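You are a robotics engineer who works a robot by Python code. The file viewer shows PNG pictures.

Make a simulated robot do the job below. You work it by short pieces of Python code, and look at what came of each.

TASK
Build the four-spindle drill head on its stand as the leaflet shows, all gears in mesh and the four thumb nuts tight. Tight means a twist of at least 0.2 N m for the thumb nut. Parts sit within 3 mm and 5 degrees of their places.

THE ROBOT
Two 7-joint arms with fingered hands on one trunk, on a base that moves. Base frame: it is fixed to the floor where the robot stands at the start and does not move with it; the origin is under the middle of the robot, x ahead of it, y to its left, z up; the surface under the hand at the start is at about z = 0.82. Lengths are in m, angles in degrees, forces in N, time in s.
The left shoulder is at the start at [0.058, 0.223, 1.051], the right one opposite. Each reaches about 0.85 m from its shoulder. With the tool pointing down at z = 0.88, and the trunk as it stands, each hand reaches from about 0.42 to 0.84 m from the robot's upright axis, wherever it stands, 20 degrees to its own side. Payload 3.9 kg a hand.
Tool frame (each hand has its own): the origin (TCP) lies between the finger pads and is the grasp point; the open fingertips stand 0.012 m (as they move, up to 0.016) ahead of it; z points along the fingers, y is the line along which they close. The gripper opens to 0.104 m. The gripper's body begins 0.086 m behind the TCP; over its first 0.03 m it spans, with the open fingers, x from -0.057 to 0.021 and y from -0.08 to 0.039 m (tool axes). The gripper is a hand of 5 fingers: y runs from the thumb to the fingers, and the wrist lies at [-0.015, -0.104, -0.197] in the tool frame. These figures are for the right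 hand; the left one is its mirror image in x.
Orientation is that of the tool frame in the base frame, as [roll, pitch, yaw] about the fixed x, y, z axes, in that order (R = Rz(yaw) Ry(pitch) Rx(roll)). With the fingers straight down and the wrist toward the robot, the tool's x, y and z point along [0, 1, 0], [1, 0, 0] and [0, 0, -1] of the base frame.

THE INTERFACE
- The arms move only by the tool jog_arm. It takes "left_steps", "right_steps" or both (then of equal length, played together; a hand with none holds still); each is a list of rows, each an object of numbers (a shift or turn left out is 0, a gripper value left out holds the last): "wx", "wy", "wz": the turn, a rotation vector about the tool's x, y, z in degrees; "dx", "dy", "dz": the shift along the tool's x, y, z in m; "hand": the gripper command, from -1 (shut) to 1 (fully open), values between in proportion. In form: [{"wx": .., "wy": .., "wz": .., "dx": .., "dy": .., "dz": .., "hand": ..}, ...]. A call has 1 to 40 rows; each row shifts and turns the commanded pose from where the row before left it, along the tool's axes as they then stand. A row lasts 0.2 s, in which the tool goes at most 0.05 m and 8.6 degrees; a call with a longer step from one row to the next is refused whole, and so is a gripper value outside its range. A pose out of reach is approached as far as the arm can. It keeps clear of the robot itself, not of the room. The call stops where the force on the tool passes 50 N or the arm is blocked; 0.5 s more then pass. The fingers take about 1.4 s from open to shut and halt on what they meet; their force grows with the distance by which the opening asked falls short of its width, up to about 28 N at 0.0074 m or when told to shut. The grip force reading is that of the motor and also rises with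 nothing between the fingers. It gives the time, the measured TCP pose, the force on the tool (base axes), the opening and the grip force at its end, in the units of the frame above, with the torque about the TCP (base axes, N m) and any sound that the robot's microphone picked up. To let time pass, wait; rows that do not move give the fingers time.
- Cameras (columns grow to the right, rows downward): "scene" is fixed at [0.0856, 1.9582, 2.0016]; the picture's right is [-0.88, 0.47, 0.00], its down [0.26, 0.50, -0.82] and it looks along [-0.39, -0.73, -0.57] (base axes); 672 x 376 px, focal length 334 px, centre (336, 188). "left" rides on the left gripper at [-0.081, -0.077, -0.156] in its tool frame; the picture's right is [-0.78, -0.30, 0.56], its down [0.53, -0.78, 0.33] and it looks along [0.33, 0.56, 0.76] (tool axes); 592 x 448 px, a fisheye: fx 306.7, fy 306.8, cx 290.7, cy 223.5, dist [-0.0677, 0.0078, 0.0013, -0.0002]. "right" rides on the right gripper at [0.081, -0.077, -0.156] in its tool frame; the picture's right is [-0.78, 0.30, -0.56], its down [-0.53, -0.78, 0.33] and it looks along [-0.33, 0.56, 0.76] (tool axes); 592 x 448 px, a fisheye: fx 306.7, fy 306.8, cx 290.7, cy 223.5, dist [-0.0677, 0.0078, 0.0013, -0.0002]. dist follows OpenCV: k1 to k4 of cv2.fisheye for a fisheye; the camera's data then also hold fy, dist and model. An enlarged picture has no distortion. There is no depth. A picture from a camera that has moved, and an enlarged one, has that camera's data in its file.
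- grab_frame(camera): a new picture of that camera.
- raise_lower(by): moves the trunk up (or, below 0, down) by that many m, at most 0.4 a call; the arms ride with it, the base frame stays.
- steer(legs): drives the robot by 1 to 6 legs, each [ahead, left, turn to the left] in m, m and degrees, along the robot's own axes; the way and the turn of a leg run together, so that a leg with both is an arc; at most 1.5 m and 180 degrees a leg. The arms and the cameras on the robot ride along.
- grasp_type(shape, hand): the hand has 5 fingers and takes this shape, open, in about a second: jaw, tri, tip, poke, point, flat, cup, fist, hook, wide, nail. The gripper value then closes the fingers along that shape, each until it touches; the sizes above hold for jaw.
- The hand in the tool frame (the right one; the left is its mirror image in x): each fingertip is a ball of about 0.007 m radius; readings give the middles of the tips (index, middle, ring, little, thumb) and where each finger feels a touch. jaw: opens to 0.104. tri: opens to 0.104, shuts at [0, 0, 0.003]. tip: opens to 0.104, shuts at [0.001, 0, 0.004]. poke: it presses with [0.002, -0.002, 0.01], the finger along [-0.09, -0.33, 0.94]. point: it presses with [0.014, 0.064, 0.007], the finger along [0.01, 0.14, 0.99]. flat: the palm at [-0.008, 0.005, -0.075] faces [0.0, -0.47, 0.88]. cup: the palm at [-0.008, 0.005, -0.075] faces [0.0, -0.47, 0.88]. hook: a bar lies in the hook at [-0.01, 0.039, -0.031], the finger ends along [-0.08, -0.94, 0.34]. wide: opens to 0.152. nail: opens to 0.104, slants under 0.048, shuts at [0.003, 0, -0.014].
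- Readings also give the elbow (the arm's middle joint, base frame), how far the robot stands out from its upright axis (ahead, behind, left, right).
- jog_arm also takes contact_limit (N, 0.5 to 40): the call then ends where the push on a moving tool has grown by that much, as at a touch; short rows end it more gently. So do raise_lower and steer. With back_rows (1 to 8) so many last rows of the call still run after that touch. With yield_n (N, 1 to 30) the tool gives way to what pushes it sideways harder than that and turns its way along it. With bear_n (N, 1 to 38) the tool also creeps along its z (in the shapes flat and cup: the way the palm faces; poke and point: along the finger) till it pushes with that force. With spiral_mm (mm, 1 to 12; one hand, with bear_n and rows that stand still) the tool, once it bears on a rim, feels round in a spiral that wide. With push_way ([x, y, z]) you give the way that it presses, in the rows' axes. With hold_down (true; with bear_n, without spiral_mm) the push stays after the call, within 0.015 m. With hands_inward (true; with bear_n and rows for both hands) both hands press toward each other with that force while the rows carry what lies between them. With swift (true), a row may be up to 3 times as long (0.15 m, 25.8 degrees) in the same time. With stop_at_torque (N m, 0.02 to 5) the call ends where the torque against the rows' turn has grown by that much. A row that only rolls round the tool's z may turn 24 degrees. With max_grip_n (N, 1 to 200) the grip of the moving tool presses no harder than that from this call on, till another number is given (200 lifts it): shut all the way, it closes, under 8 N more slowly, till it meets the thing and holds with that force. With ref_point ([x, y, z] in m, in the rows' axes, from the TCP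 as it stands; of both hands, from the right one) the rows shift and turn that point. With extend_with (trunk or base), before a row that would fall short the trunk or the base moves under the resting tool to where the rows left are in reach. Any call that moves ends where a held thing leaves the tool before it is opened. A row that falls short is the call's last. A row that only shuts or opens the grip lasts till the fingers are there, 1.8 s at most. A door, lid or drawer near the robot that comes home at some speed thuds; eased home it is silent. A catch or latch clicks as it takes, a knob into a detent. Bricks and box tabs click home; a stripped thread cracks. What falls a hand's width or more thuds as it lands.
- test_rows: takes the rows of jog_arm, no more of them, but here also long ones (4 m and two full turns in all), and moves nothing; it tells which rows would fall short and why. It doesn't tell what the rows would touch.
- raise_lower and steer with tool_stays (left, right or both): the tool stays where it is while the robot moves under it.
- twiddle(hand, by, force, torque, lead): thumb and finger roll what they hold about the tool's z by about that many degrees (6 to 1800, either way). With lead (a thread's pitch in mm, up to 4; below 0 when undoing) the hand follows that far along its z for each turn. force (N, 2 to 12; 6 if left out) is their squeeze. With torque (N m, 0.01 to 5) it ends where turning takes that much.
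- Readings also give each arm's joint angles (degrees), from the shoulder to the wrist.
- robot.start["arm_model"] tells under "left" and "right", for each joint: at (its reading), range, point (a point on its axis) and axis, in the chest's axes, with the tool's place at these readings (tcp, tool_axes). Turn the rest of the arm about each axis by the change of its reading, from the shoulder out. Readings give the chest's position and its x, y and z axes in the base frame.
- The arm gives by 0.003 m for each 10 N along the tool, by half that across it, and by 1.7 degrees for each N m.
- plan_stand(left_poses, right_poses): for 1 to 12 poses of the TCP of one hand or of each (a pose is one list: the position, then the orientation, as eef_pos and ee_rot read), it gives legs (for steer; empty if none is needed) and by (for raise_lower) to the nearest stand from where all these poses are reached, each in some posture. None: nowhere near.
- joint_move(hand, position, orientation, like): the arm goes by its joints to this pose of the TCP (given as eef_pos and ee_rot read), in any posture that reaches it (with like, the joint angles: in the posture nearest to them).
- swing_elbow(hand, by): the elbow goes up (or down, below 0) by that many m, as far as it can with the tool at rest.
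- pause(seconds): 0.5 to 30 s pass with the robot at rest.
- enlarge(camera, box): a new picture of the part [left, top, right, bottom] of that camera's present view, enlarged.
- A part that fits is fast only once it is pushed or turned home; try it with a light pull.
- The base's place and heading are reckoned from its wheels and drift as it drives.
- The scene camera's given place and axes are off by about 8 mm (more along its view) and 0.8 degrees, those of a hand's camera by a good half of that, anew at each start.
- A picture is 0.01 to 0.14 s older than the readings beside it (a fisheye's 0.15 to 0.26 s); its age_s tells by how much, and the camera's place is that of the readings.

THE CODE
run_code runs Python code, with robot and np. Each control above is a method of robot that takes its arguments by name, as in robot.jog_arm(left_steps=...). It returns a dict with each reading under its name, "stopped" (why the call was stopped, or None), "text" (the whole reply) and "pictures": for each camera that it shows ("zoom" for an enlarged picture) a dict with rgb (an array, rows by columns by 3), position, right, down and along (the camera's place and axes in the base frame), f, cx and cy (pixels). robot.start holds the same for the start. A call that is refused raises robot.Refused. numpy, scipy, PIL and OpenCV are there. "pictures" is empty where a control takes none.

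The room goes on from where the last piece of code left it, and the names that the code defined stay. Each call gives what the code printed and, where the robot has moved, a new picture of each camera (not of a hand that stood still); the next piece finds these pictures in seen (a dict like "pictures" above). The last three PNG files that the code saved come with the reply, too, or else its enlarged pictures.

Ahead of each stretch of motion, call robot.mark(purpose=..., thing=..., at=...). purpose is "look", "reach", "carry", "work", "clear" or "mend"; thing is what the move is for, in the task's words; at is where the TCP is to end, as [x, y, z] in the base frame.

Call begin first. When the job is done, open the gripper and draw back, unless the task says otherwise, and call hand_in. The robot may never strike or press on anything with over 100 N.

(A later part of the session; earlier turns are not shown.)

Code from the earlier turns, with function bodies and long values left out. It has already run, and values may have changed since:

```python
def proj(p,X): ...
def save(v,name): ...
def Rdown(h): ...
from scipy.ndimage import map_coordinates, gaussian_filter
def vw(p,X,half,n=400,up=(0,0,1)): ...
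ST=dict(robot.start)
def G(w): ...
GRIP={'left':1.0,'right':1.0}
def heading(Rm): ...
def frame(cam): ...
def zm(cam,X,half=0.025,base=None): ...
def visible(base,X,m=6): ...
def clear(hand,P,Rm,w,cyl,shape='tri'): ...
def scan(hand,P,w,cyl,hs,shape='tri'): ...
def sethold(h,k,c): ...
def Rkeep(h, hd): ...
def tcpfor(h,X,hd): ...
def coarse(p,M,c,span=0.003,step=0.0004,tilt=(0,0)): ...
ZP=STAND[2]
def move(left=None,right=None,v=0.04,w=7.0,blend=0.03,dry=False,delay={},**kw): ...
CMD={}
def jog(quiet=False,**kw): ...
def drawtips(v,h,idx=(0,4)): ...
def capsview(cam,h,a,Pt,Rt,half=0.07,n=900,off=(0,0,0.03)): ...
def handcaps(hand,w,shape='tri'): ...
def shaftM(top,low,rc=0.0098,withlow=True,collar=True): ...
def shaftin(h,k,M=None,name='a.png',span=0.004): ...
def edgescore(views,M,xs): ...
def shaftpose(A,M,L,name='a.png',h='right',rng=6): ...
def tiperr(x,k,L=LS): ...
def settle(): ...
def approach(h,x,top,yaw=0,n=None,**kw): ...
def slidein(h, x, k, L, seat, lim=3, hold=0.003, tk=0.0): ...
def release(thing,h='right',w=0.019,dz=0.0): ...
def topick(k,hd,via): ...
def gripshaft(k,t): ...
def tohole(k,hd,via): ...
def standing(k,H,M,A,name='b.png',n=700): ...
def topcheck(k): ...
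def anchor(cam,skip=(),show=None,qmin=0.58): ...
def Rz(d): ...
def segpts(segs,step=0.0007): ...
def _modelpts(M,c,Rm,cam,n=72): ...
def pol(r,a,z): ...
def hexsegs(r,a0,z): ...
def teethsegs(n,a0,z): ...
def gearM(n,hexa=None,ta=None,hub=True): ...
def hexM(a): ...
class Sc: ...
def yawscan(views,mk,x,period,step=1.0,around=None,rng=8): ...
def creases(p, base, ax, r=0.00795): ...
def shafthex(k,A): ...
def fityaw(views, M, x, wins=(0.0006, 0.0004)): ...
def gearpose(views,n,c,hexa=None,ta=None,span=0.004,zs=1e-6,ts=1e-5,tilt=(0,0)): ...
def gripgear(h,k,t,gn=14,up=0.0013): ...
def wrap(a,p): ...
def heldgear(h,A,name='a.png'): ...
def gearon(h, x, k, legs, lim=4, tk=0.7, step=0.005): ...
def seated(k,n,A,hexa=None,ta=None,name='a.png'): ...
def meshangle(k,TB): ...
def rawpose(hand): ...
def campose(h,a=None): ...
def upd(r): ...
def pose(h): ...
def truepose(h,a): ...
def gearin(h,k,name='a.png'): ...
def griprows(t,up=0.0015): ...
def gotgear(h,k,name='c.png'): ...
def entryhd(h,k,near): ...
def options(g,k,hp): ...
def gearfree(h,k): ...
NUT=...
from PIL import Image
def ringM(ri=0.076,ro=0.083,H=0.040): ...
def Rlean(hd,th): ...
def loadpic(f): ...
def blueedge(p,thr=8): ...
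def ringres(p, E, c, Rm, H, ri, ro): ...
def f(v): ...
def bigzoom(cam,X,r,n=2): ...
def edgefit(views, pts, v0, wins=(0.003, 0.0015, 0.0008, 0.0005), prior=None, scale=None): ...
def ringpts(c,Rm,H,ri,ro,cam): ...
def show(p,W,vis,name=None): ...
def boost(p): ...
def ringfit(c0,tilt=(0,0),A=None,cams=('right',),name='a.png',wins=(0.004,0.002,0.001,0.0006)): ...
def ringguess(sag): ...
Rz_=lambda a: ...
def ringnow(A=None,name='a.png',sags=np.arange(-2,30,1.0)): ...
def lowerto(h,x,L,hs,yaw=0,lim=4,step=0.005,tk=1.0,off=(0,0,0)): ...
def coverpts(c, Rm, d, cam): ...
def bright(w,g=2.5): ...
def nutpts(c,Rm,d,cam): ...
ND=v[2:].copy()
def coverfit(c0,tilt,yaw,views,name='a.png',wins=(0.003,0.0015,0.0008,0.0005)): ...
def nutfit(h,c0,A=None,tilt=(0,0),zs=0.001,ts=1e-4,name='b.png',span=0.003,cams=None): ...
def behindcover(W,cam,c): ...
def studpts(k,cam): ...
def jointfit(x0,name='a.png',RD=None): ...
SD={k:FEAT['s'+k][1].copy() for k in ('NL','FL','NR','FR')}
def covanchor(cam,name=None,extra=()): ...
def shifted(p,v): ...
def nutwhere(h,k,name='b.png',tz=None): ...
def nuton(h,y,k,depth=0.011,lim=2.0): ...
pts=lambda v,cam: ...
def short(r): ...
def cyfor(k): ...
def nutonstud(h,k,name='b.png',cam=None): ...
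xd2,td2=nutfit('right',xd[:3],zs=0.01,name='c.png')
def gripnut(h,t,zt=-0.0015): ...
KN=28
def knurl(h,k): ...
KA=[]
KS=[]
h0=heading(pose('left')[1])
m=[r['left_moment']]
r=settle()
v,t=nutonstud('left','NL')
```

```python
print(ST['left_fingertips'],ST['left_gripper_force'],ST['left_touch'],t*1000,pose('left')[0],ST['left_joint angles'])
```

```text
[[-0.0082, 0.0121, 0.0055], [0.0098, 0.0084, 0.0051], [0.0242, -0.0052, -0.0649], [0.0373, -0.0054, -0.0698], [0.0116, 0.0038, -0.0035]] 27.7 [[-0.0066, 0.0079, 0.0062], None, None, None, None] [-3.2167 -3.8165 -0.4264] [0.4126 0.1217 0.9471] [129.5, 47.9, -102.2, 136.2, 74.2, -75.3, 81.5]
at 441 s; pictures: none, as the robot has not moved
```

```python
ON=['NL']
robot.mark(purpose='clear',thing='thumb nut',at=(pose('left')[0]+[0,0,0.03]).tolist())
r=jog(left_steps=[dict(dy=0.0015),dict(dz=-0.002,dy=0.001),dict(dz=-0.005),dict(dz=-0.008),dict(dz=-0.008,hand=G(0.02))],max_grip_n=3)
robot.mark(purpose='reach',thing='thumb nut',at=NUT['D'].tolist())
d=td2-[0,-0.0004,-0.002]
r=jog(right_steps=[dict(dx=float(d[0]),dy=float(d[1]),dz=float(d[2]*0.5)),dict(dz=float(d[2]*0.5)),dict(dx=0.0),dict(hand=-1.0)],max_grip_n=7); settle()
P,Rm=pose('right'); xd,td=nutfit('right',P+Rm@[0,-0.0004,-0.002],zs=0.01,name='a.png'); print(ST['right_touch'],ST['right_fingertips'],ST['right_mean force'])
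v,t=nutonstud('left','NL'); knurl('left','NL'); print(ST['left_fingertips'],ST['left_mean force'])
```

```text
t 442.6 stopped: None
  left [0.4104 0.1188 0.9677] hd -11.0 tilt 0.1 0.2 F [0.5, 0.8, 0.2] M [0.02, -0.01, 0.01] open 0.0151 grip 0.0
   > left joints allow a turn about the tool's z of: [230.0, -140.0]
    left meas-cmd mm [ 3.5  1.3 -0.5] deg [0.3 0.  0. ]
t 444.9 stopped: None
  right [ 0.5436 -0.1135  0.8323] hd -9.8 tilt -0.1 0.3 F [0.2, -0.3, 0.1] M [0.0, 0.01, 0.02] open 0.0224 grip 6.7
   > left_mean force: [0.04, 0.03, -0.15]
   > right_mean force: [0.01, 0.28, -0.01]
   > right_touch: [[-0.0004, 0.0132, 0.0045], -, -, -, [0.0014, -0.0135, 0.0031]]
   > right joints allow a turn about the tool's z of: [300.0, -60.0]
    right meas-cmd mm [-1.8  0.5 -4.9] deg [-0.1  0.3  0. ]
nut top [ 0.543  -0.1138  0.8348] tilt [0. 0.] q 0.87 135 in tool [-0.42 -0.6  -2.52]
[[-0.0007, 0.0113, 0.0041], None, None, None, [0.0011, -0.0135, 0.0035]] [[-0.0002, 0.0172, 0.0041], [-0.0078, -0.0043, -0.0572], [-0.0248, -0.0068, -0.0649], [-0.0359, -0.0069, -0.0694], [-0.0004, -0.0185, 0.0033]] [0.15, -0.08, -0.13]
left cover anchor [-1.72  0.87  0.86] q 0.93 492
NL nut top - stud top [ 0.01 -0.05  4.42] tilt [-0.9 -0. ] q 0.81 in tool [-0.8  -1.63 20.33]
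[[-0.009, 0.0167, 0.0052], [0.0074, 0.0171, 0.0045], [0.0248, -0.0073, -0.0549], [0.0358, -0.0078, -0.0609], [0.0, -0.0183, 0.0031]] [-0.1, -0.05, 0.16]
at 445 s; pictures: scene, right, left, a.png, b.png, c.png
```

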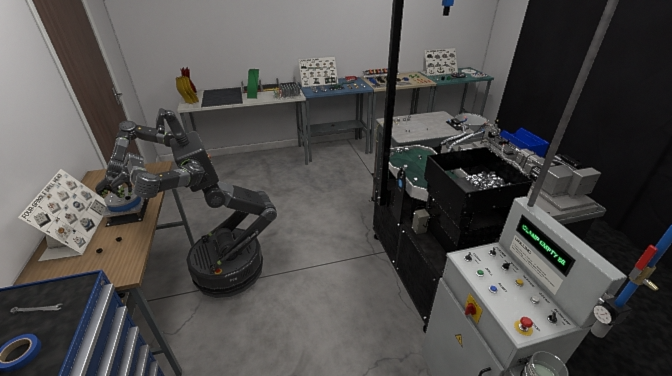

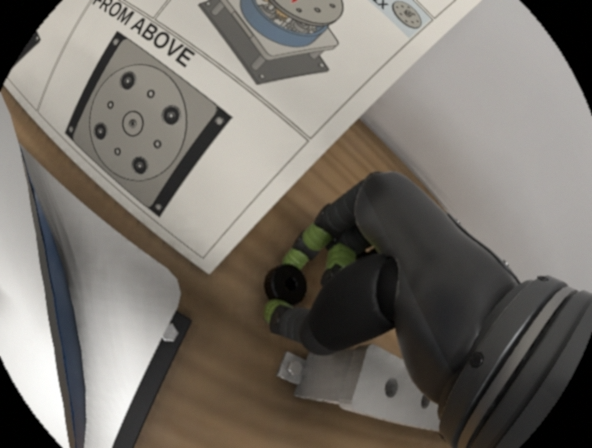

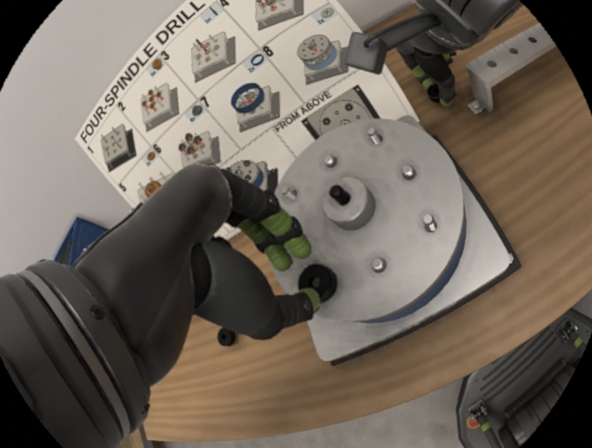

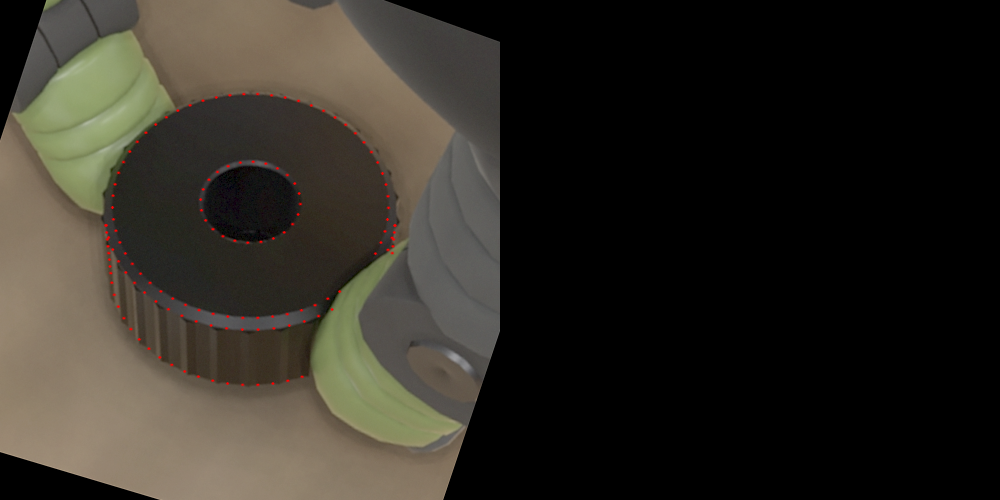

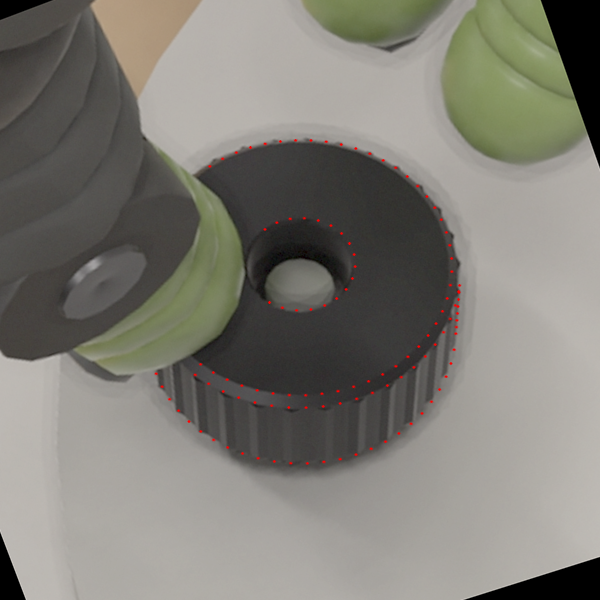

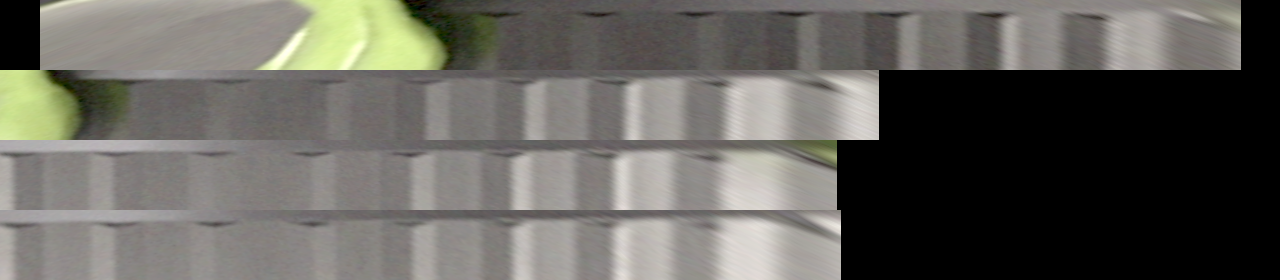

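```python
sethold('right','nut',xd[:3]); Pl,Rl=pose('left'); Pr,Rr=pose('right')
X=tcpfor('right',SD['FR']+[0,0,0.022],30); print(X)
Rw=[(Pr+[0,0,0.03],Rr,-1),(Pr+[-0.012,0.0,0.11],Rr,-1),(np.r_[X[:2]+[0.02,-0.05],0.985],Rkeep('right',15),-1),(np.r_[X[:2],0.982],Rkeep('right',30),-1),(X,Rkeep('right',30),-1)]
g=G(0.03)
Lw=[(Pl+[0.005,0.03,0.01],Rl,g),(np.array([0.45,0.24,0.965]),Rdown(-40),g),(NUT['B']+[0,0,0.075],Rdown(-58),g),(NUT['B']+[0,0,0.05],Rdown(-58),g)]
robot.mark(purpose='carry',thing='thumb nut',at=X.tolist())
r=move(left=Lw,right=Rw,v=0.035,delay={'right':2})
robot.mark(purpose='reach',thing='thumb nut',at=NUT['B'].tolist())
upd(robot.grasp_type(shape='tip',hand='left')); GRIP['left']=1.0
y=nutwhere('right','FR')
xb,tb=nutfit('left',NUT['B'],zs=1e-6,name=None,span=0.005)
b=frame('left'); print(proj(b,SD['NL']))
if visible(b,SD['NL'],8):
    X=SD['NL']-[0,0,0.005]; save(bright(vw(zm('left',X,0.03),X,0.03,700),1.6),'a.png')
```

```text
[0.4737 0.0151 0.9633]
t 449.4 stopped: None
  left [0.4849 0.3106 0.8867] hd -58.0 tilt 0.0 -0.3 F [-0.4, -0.3, 0.2] M [-0.01, 0.01, -0.03] open 0.0286 grip 0.1
  right [0.4738 0.0125 0.965 ] hd 30.0 tilt -0.1 0.3 F [-0.3, -0.8, -0.3] M [-0.02, -0.02, 0.0] open 0.0227 grip 6.7
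   > right_touch: [[-0.0001, 0.0116, 0.0041], -, -, -, [0.0016, -0.0136, 0.0032]]
   > left joints allow a turn about the tool's z of: [150.0, -200.0]
   > right joints allow a turn about the tool's z of: [340.0, -30.0]
    left meas-cmd mm [1.6 1.6 0.7] deg [0.1 0.3 0. ]
    right meas-cmd mm [-0.9 -2.  -3. ] deg [-0.   0.3  0. ]
right cover anchor [1.   1.23 1.02] q 0.89 345
nut top [0.4732 0.0119 0.9681] tilt [ 1.5 -0.1] q 0.83 134 in tool [-0.16 -0.84 -3.04]
nut top - stud top [ 1.1  -1.44 24.73] free fit [ 0.74 -1.33 25.25] in tool [-0.43 -0.59 -2.52]
nut top [0.4864 0.3091 0.8363] tilt [-0.  0.] q 0.89 155 in tool [ 0.71  1.91 50.54]
[[381.6324  -7.3675]]
at 452 s; pictures: scene, right, left, b.png
```

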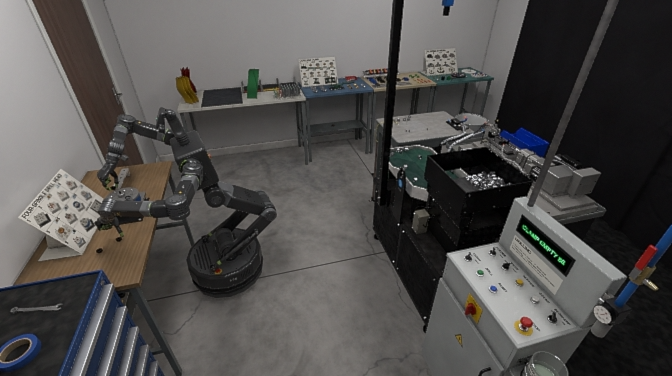

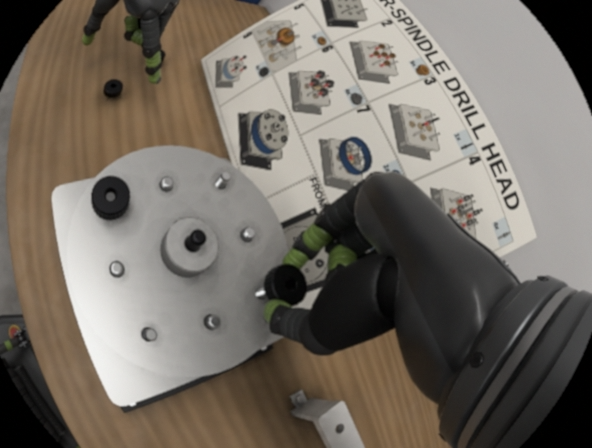

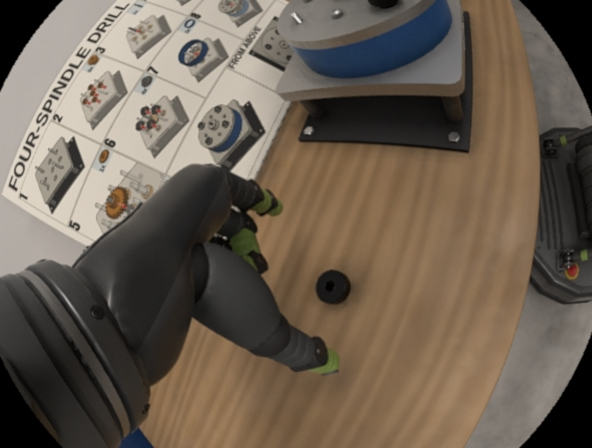

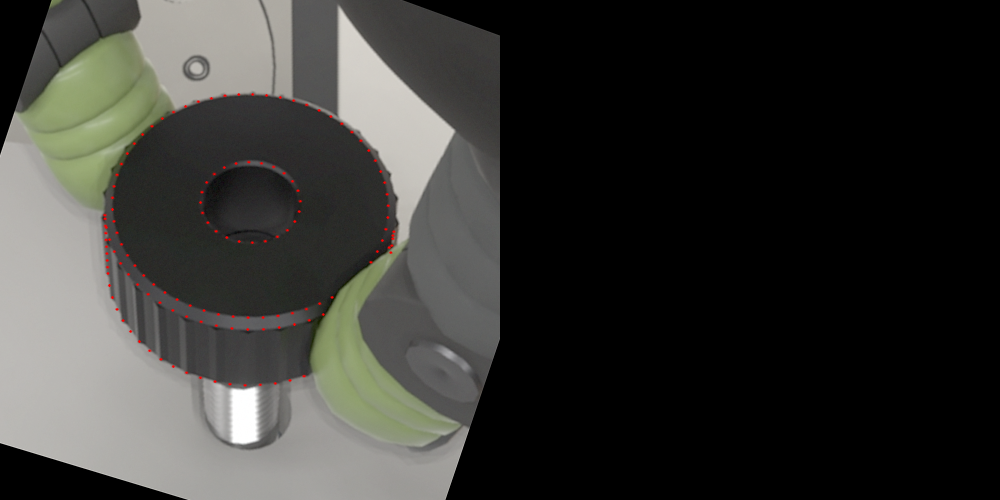

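```python
z=robot.enlarge(camera='left',box=[360,0,406,24])['pictures']['zoom']; save(bright(z,1.7),'a.png')
robot.mark(purpose='carry',thing='thumb nut',at=(SD['FR']+[0,0,0.007]).tolist())
r=nuton('right',y,'FR',depth=0.006); settle()
print(ST['right_mean force'],ST['right_touch']); y=nutwhere('right','FR')
```

```text
right meas-cmd mm [0. 0. 0.] deg [0. 0. 0.]
stopped: stopped in row 9 (right hand): the force on the tool changed by as much as was asked; the commanded pose now lies on the row's line, as far along as the tool got sank mm 15.06025250580645
[1.61, -0.29, -2.4] [[-0.0002, 0.0126, 0.0035], None, None, None, [0.0004, -0.0137, 0.0034]]
right cover anchor [ 0.12 -0.74 -0.78] q 0.89 342
nut top [0.4744 0.0149 0.9528] tilt [ 0.8 -0.2] q 0.88 133 in tool [-0.68 -0.64 -2.69]
nut top - stud top [ 1.27 -0.34  8.03] free fit [ 1.15 -0.31  8.2 ] in tool [-0.78 -0.56 -2.52]
at 458 s; pictures: scene, right, a.png, b.png
```

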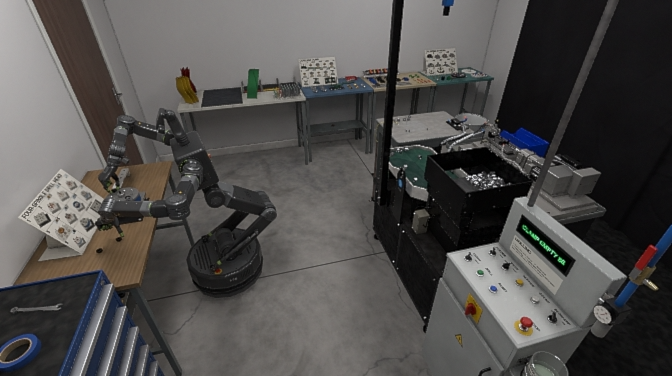

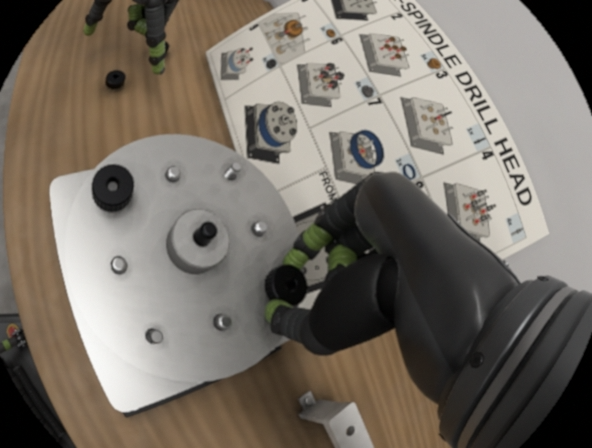

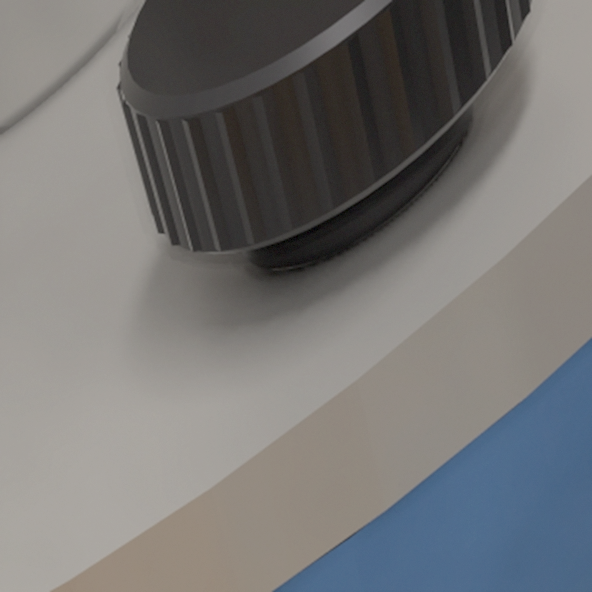

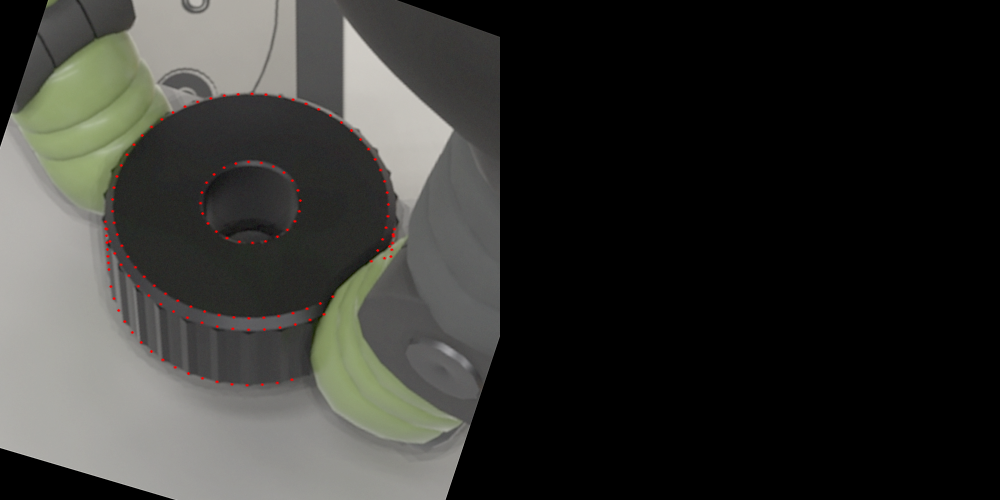

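```python
robot.mark(purpose='work',thing='thumb nut',at=(pose('right')[0]-[0,0,0.004]).tolist())
r=upd(robot.twiddle(hand='right',by=1000,lead=1.25)); short(r); print(r['right_moment'],r['right_eef_pos'],r['right_ee_rot'],r['right_opening']); CMD.clear(); GRIP['right']=G(r['right_opening'])
v,t=nutonstud('right','FR')
```

```text
{'stopped': None, 'clock': 509.4, 'fingers rolled': 1000.0, 'strokes': 26}
['clock: 509.4', 'fingers rolled: 1000.0', 'strokes: 26']
[0.01, -0.01, -0.01] [0.4733, 0.0158, 0.9478] [-179.8, -0.2, 120.0] 0.0267
right cover anchor [0.88 0.63 1.11] q 0.92 337
FR nut top - stud top [0.18 0.01 4.34] tilt [0.1 1.1] q 0.91 in tool [-1.08 -1.42 -1.89]
at 510 s; pictures: scene, right, b.png
```

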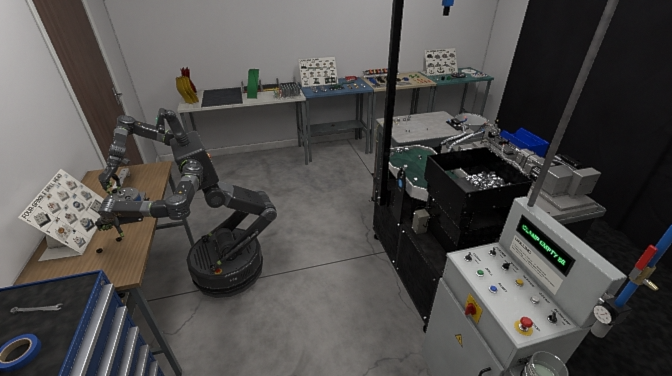

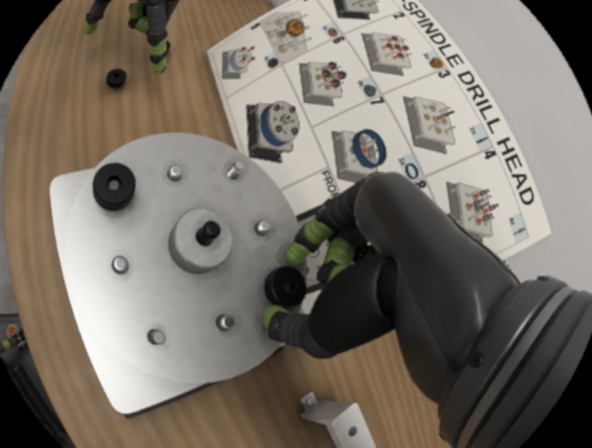

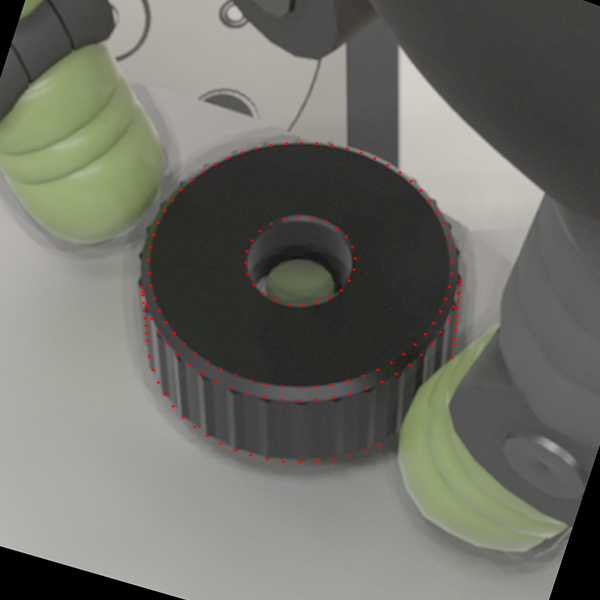

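```python
KA=[];KS=[]; knurl('right','FR')
r=upd(robot.twiddle(hand='right',by=200,lead=1.25)); short(r); print(r['right_moment'],r['right_eef_pos'],r['right_ee_rot'],r['right_opening']); CMD.clear(); GRIP['right']=G(r['right_opening'])
v,t=nutonstud('right','FR'); knurl('right','FR')
for w in (0.02,0.034): scan('right',np.r_[SD['FR'][:2],ZP+0.0625],w,cyfor('FR'),range(-60,61,10),'tri')
print([ (dz,np.round(clear('right',np.r_[SD['FR'][:2],ZP+0.0625+dz],Rdown(30),w,cyfor('FR'),'tri')[0]*1000,1)) for dz in (0,0.005,0.015) for w in (0.04,0.07,0.104)])
```

```text
{'stopped': None, 'clock': 541.4, 'fingers rolled': 200.0, 'strokes': 6}
['clock: 541.4', 'fingers rolled: 200.0', 'strokes: 6']
[0.01, 0.01, 0.0] [0.4738, 0.0189, 0.9462] [-179.8, -1.0, 90.6] 0.031
right cover anchor [ 0.22 -0.94  0.57] q 0.90 316
FR nut top - stud top [0.34 0.02 4.36] tilt [-0.2  1. ] q 0.90 in tool [-3.4  -1.6  -3.25]
right -60:8 -50:9 -40:11 -30:13 -20:13 -10:12 0:12 10:13 20:15 30:12 40:10 50:9 60:10
right -60:4 -50:4 -40:6 -30:10 -20:9 -10:7 0:7 10:9 20:12 30:10 40:7 50:5 60:5
[(0, np.float64(9.0)), (0, np.float64(9.3)), (0, np.float64(19.5)), (0.005, np.float64(11.1)), (0.005, np.float64(11.3)), (0.005, np.float64(20.8)), (0.015, np.float64(17.8)), (0.015, np.float64(17.9)), (0.015, np.float64(25.6))]
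at 543 s; pictures: scene, right, b.png, c.png
```

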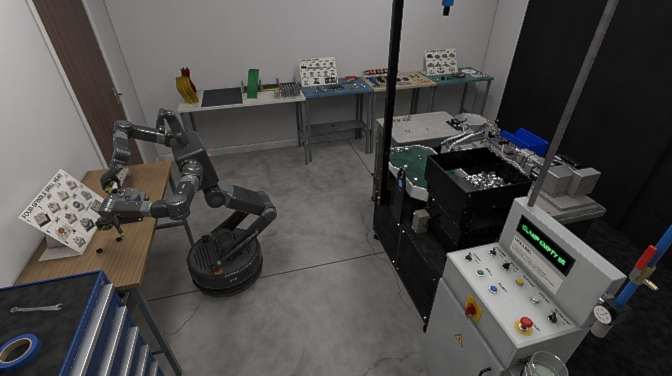

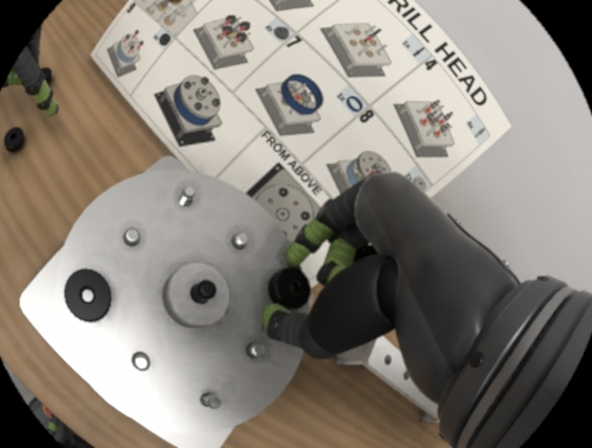

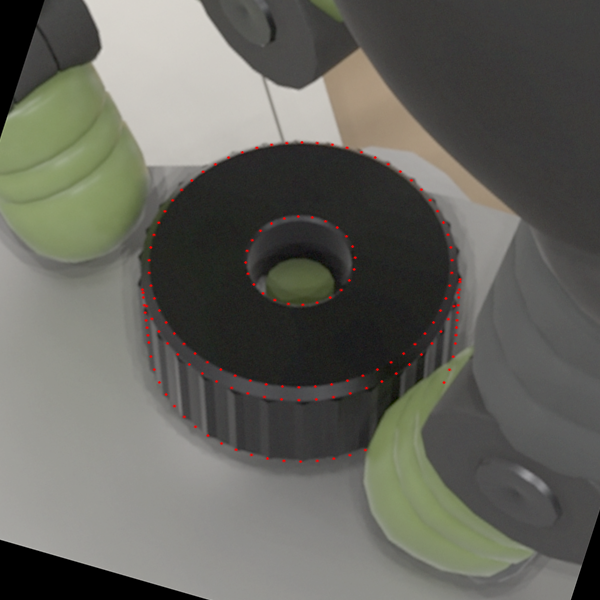

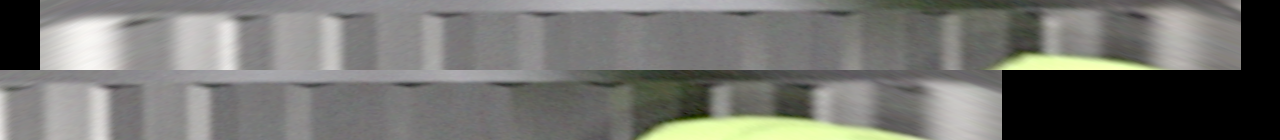

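```python
def regrip(h,k,t,hd):
    P,Rm=pose(h); c=P+Rm@t
    robot.mark(purpose='reach',thing='thumb nut',at=(c-[0,0,0.002]).tolist())
    move(**{h:[(np.r_[(P[:2]+c[:2])/2,P[2]+0.005],Rm,G(0.04)),(c+[0,0,0.012],Rdown(hd),G(0.045))]},v=0.02,w=8)
    upd(robot.grasp_type(shape='tri',hand=h)); GRIP[h]=1.0
    v,t=nutonstud(h,k,name=None); gripnut(h,t,-0.002); settle(); print(ST[h+'_mean force'],ST[h+'_moment'],ST[h+'_gripper_force'],ST[h+'_touch'])
    return nutonstud(h,k)
v,t=regrip('right','FR',t,25); KA=[];KS=[]; knurl('right','FR')
```

```text
t 544.3 stopped: None
  right [0.4726 0.014  0.9605] hd 24.6 tilt 0.2 0.0 F [-0.7, -0.2, 0.8] M [0.0, 0.01, 0.01] open 0.0438 grip 0.0
   > right joints allow a turn about the tool's z of: [330.0, -40.0]
    right meas-cmd mm [-0.9 -1.4  0.8] deg [-0.1  0.2 -0.4]
right cover anchor [0.34 0.56 1.2 ] q 0.90 334
FR nut top - stud top [ 0.15 -0.1   4.69] tilt [0.3 0.6] q 0.83 in tool [-0.64 -0.65 12.34]
t 548.6 stopped: None
  right [0.4728 0.0144 0.9449] hd 24.7 tilt 0.1 0.0 F [0.9, 0.7, -0.3] M [0.05, -0.01, 0.02] open 0.0189 grip 20.6
   > left_mean force: [-0.09, 0.02, 0.03]
   > right_mean force: [0.34, 0.46, 0.17]
   > right_touch: [[0.0062, 0.0131, 0.0041], [-0.0071, 0.0128, 0.0041], -, -, [0.0002, -0.0118, 0.0025]]
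   > right joints allow a turn about the tool's z of: [330.0, -40.0]
    right meas-cmd mm [-0.2  0.  -0.3] deg [-0.   0.1 -0.3]
[0.42, 1.26, 0.21] [0.08, -0.04, 0.0] 24.7 [[0.0065, 0.0122, 0.0039], [-0.0065, 0.0134, 0.0036], None, None, [0.0013, -0.012, 0.0026]]
right cover anchor [ 0.25 -0.26  1.1 ] q 0.87 336
FR nut top - stud top [ 0.13 -0.16  4.12] tilt [0.4 0.3] q 0.81 in tool [ 0.26  0.44 -1.84]
at 551 s; pictures: scene, right, b.png, c.png
```

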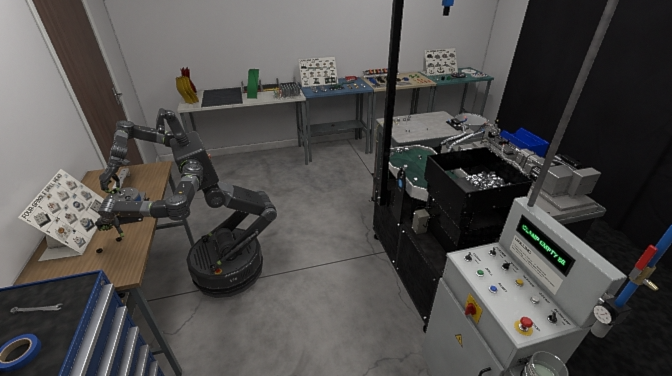

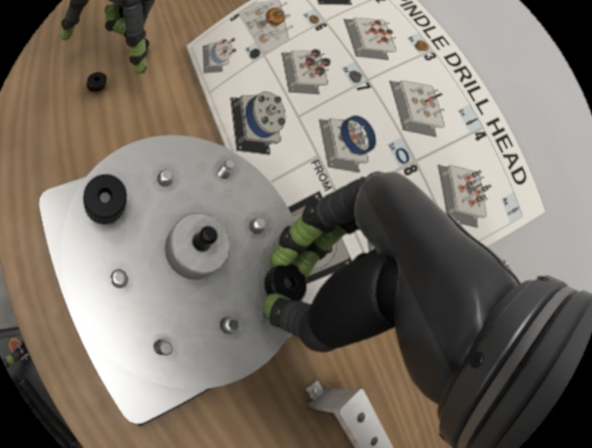

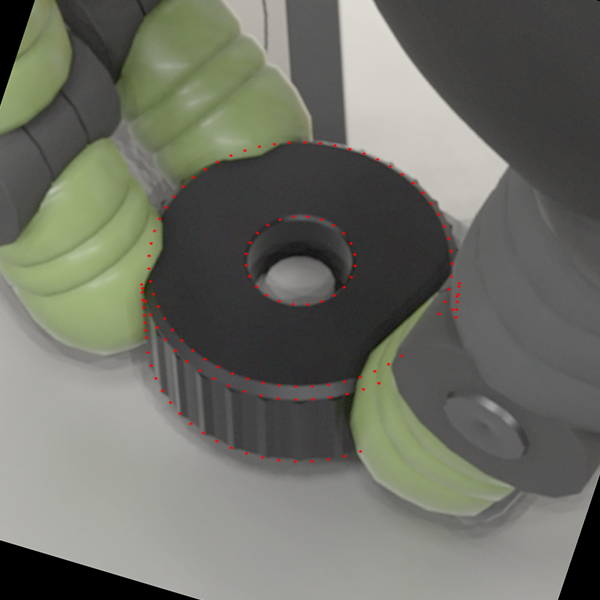

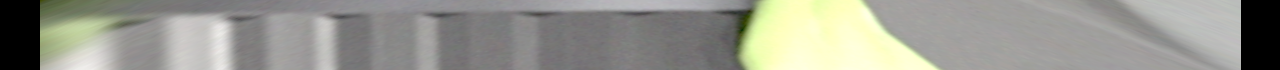

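```python
def tighten(h,k,T=0.25,n=30,step=2.0):
    robot.mark(purpose='work',thing='thumb nut',at=pose(h)[0].tolist()); h0=heading(pose(h)[1])
    r=jog(**{h+'_steps':[dict(wz=step)]*n},stop_at_torque=T,quiet=True); m=[r[h+'_moment']]; print(r['stopped'],[l for l in r['text'].split('\n') if 'sound' in l or 'heard' in l])
    r=settle(); m.append(r[h+'_moment']); print('moments',m,'turned %.1f'%(h0-heading(pose(h)[1])),ST[h+'_touch'],ST[h+'_mean force'],ST[h+'_opening'],ST[h+'_fingertips'][4]); knurl(h,k)
tighten('right','FR')
```

```text
right meas-cmd mm [0. 0. 0.] deg [0. 0. 0.]
stopped in row 9 (right hand): the torque grew by the amount asked; the commanded pose is now the measured one []
moments [[0.05, -0.09, 0.18], [0.01, -0.04, 0.21]] turned 15.0 [[0.0059, 0.0116, 0.0047], [-0.0105, 0.0146, 0.004], None, None, [-0.0015, -0.0107, 0.0021]] [0.45, 3.77, 0.2] 0.016 [-0.0004, -0.0147, 0.002]
at 554 s; pictures: scene, right, c.png
```

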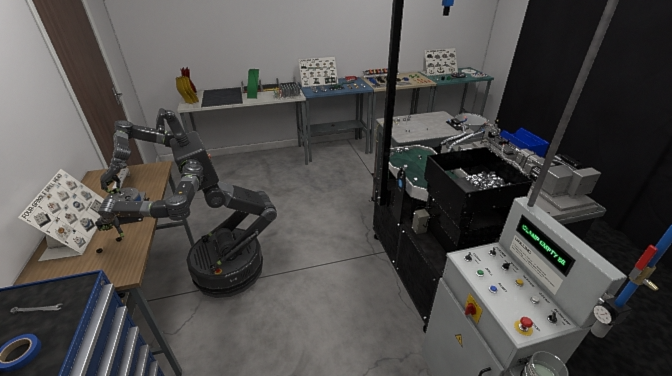

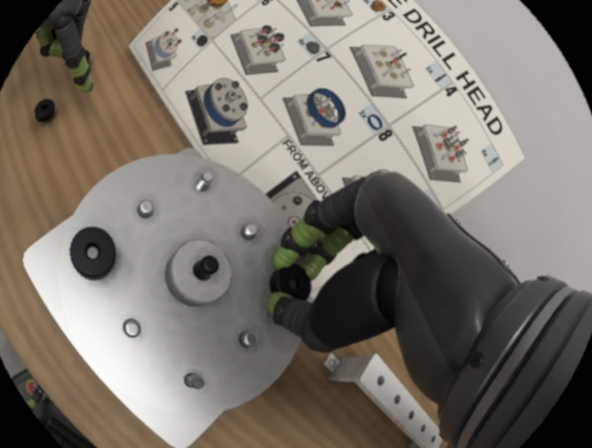

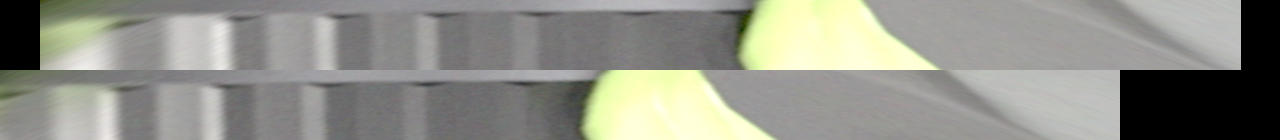

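```python
def more(h,k,n=4,step=1.5,dx=-0.0003,T=0.1):
    h0=heading(pose(h)[1]); r=jog(**{h+'_steps':[dict(wz=step,dx=dx)]*n},stop_at_torque=T,quiet=True); m=[r[h+'_moment']]; print(r['stopped'])
    r=settle(); m.append(r[h+'_moment']); print('moments',m,'turned %.1f'%(h0-heading(pose(h)[1])),ST[h+'_touch'],ST[h+'_mean force'],ST[h+'_opening'],ST[h+'_fingertips'][4]); knurl(h,k)
    return nutonstud(h,k)
v,t=more('right','FR')
```

```text
right meas-cmd mm [ 1.1  2.8 -1.7] deg [0.1 0.2 0.3]
None
moments [[0.03, -0.05, 0.23], [0.06, -0.02, 0.25]] turned 5.7 [[0.0054, 0.011, 0.0036], [-0.012, 0.0139, 0.0035], None, None, [-0.0024, -0.0099, 0.0024]] [0.19, 9.79, 0.21] 0.016 [-0.0014, -0.0153, 0.0018]
right cover anchor [ 0.91 -0.65  0.05] q 0.91 324
FR nut top - stud top [-0.34 -0.52  4.53] tilt [-1.1  2.7] q 0.74 in tool [-4.87  0.75 -3.62]
at 559 s; pictures: scene, right, c.png, b.png
```

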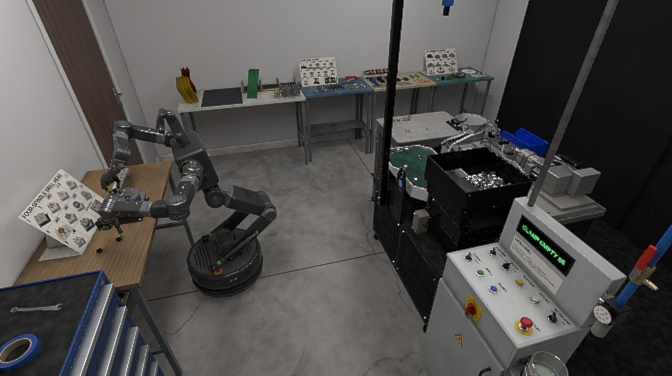

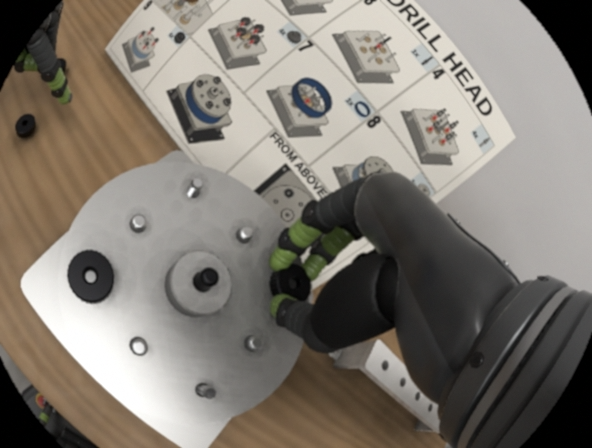

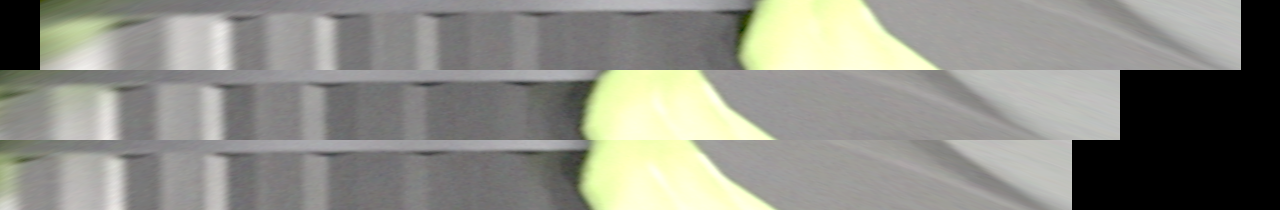

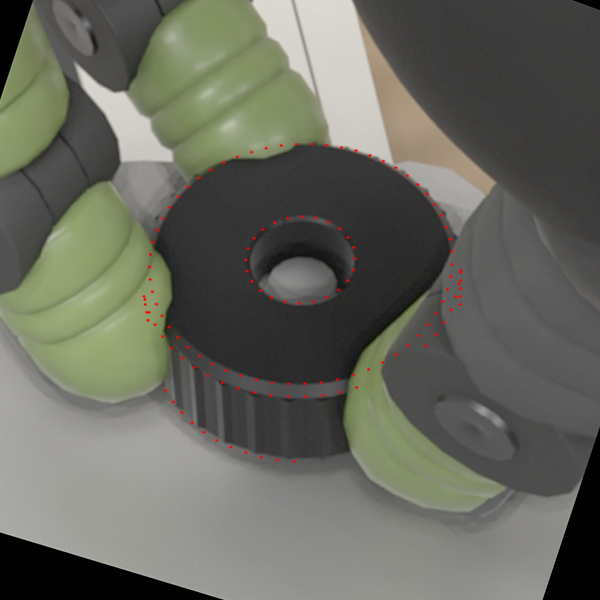

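```python
robot.mark(purpose='work',thing='thumb nut',at=pose('right')[0].tolist())
r=jog(right_steps=[dict(hand=G(0.036)),dict(wz=-7.0),dict(wz=-7.0),dict(wz=-6.0)],quiet=True); settle()
v,t=nutonstud('right','FR',name=None); knurl('right','FR')
d=t-[0.001,0.0003,-0.002]
r=jog(right_steps=[dict(dx=float(d[0]),dy=float(d[1]),dz=float(d[2])),dict(dx=0.0),dict(hand=-1.0),dict(dx=0.0),dict(dx=0.0)],max_grip_n=26); print(r['right_moment'])
tighten('right','FR',T=0.3,n=12,step=3.0); v,t=nutonstud('right','FR')
```

```text
right meas-cmd mm [ 3.4 -1.5 -1.2] deg [ 0.2 -0.2 -0.4]
right cover anchor [ 0.51 -0.55 -0.46] q 0.90 336
FR nut top - stud top [ 0.1  -0.02  4.54] tilt [-0.1  0.9] q 0.83 in tool [-1.27  0.76 -2.82]
t 565.9 stopped: None
  right [0.4742 0.0125 0.9472] hd 23.2 tilt -0.5 0.3 F [2.0, -1.0, -0.1] M [0.0, -0.04, 0.0] open 0.0167 grip 22.2
   > left_mean force: [-0.01, 0.11, -0.1]
   > right_mean force: [0.83, 0.11, 0.14]
   > right_touch: [[0.0064, 0.0123, 0.0037], [-0.0074, 0.0115, 0.0044], -, -, [0.0002, -0.0133, 0.0033]]
   > right joints allow a turn about the tool's z of: [330.0, -40.0]
    right meas-cmd mm [ 3.  -2.1  0. ] deg [ 0.1 -0.2 -0.4]
[0.0, -0.04, 0.0]
    right meas-cmd mm [ 2.1 -1.2 -1.1] deg [-0.2  0.  -0.1]
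None []
moments [[0.02, -0.03, 0.26], [0.0, -0.05, 0.23]] turned 35.7 [[0.0066, 0.0119, 0.0043], [-0.0074, 0.012, 0.004], None, None, [0.0001, -0.0132, 0.0023]] [2.88, 3.8, -0.02] 0.0156 [-0.0007, -0.0174, 0.0017]
right cover anchor [0.05 0.15 0.81] q 0.89 340
FR nut top - stud top [ 0.   -0.11  4.14] tilt [-0.   3.1] q 0.81 in tool [ 0.99 -0.66 -0.98]
at 572 s; pictures: scene, right, c.png, b.png
```

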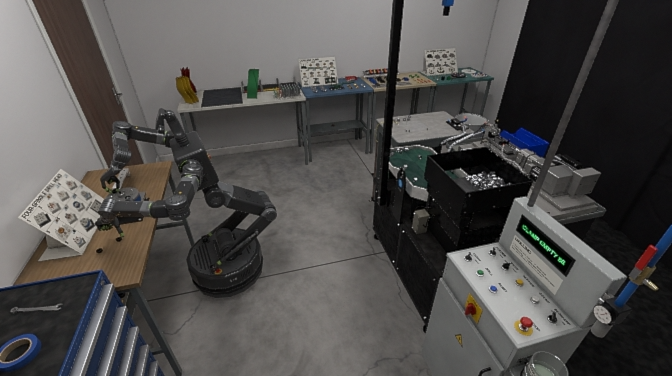

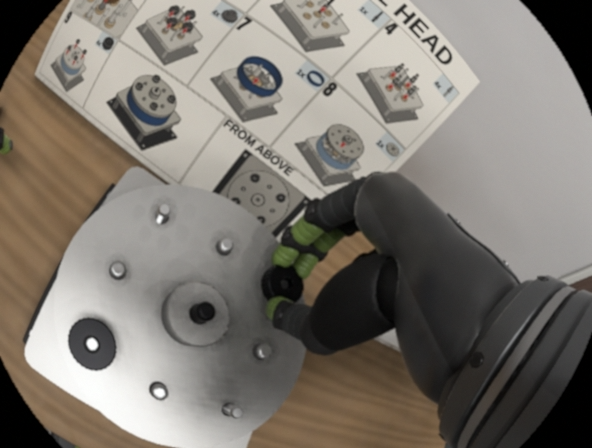

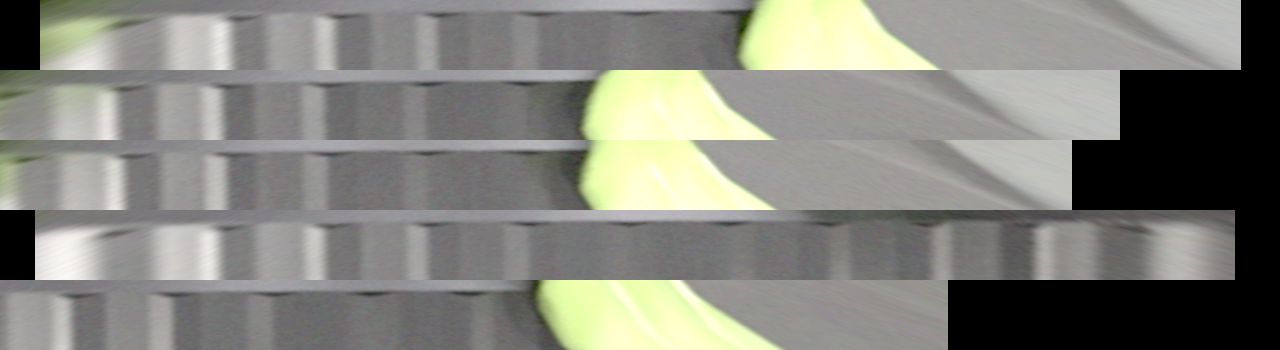

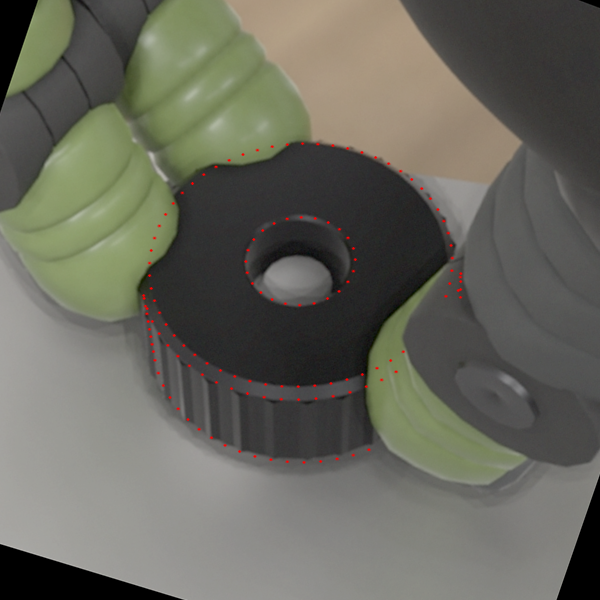

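```python
print([k for k in ST if not k.startswith(('left','right'))])
r=jog(right_steps=[dict(wz=2.5)]*2,max_grip_n=200); print(r['right_moment'],r['right_gripper_force'])
r=settle(); print(r['right_moment'],r['right_gripper_force'],ST['right_touch'],ST['right_mean force'],ST['right_opening'],heading(pose('right')[1])); KS=KS[-2:]; knurl('right','FR')
```

```text
['stopped', 'text', 'clock', 'trunk travel left (down, up)', 'robot x, y, heading', 'stands out', 'chest position', 'chest axes', 'pictures', 'arm_model', 'stopped in row 7 (right hand)', 'stopped in row 5 (right hand)', 'stopped in row 2 (left hand)', 'stopped in row 6 (right hand)', 'stopped in row 13 (right hand)', 'stopped in row 5 (left hand)', 'fingers rolled', 'strokes', 'stopped in row 9 (right hand)']
t 574.6 stopped: None
  right [0.4735 0.0124 0.9458] hd -17.4 tilt -0.4 -0.2 F [-0.4, -4.9, -0.1] M [-0.01, -0.02, 0.2] open 0.0156 grip 27.9
   > right_touch: [[0.0073, 0.0134, 0.0046], [-0.0082, 0.0076, 0.0059], -, -, [0.0017, -0.0134, 0.0015]]
   > right joints allow a turn about the tool's z of: [280.0, -80.0]
    right meas-cmd mm [ 2.3 -2.3 -1.4] deg [-0.6 -0.2 -0. ]
[-0.01, -0.02, 0.2] 27.9
[-0.06, -0.06, 0.14] 27.7 [[0.0084, 0.0137, 0.0045], [-0.0056, 0.0086, 0.0076], None, None, [0.0035, -0.0131, 0.0023]] [-2.44, -7.51, 0.21] 0.0148 -17.995146144739977
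at 576 s; pictures: scene, right, c.png
```

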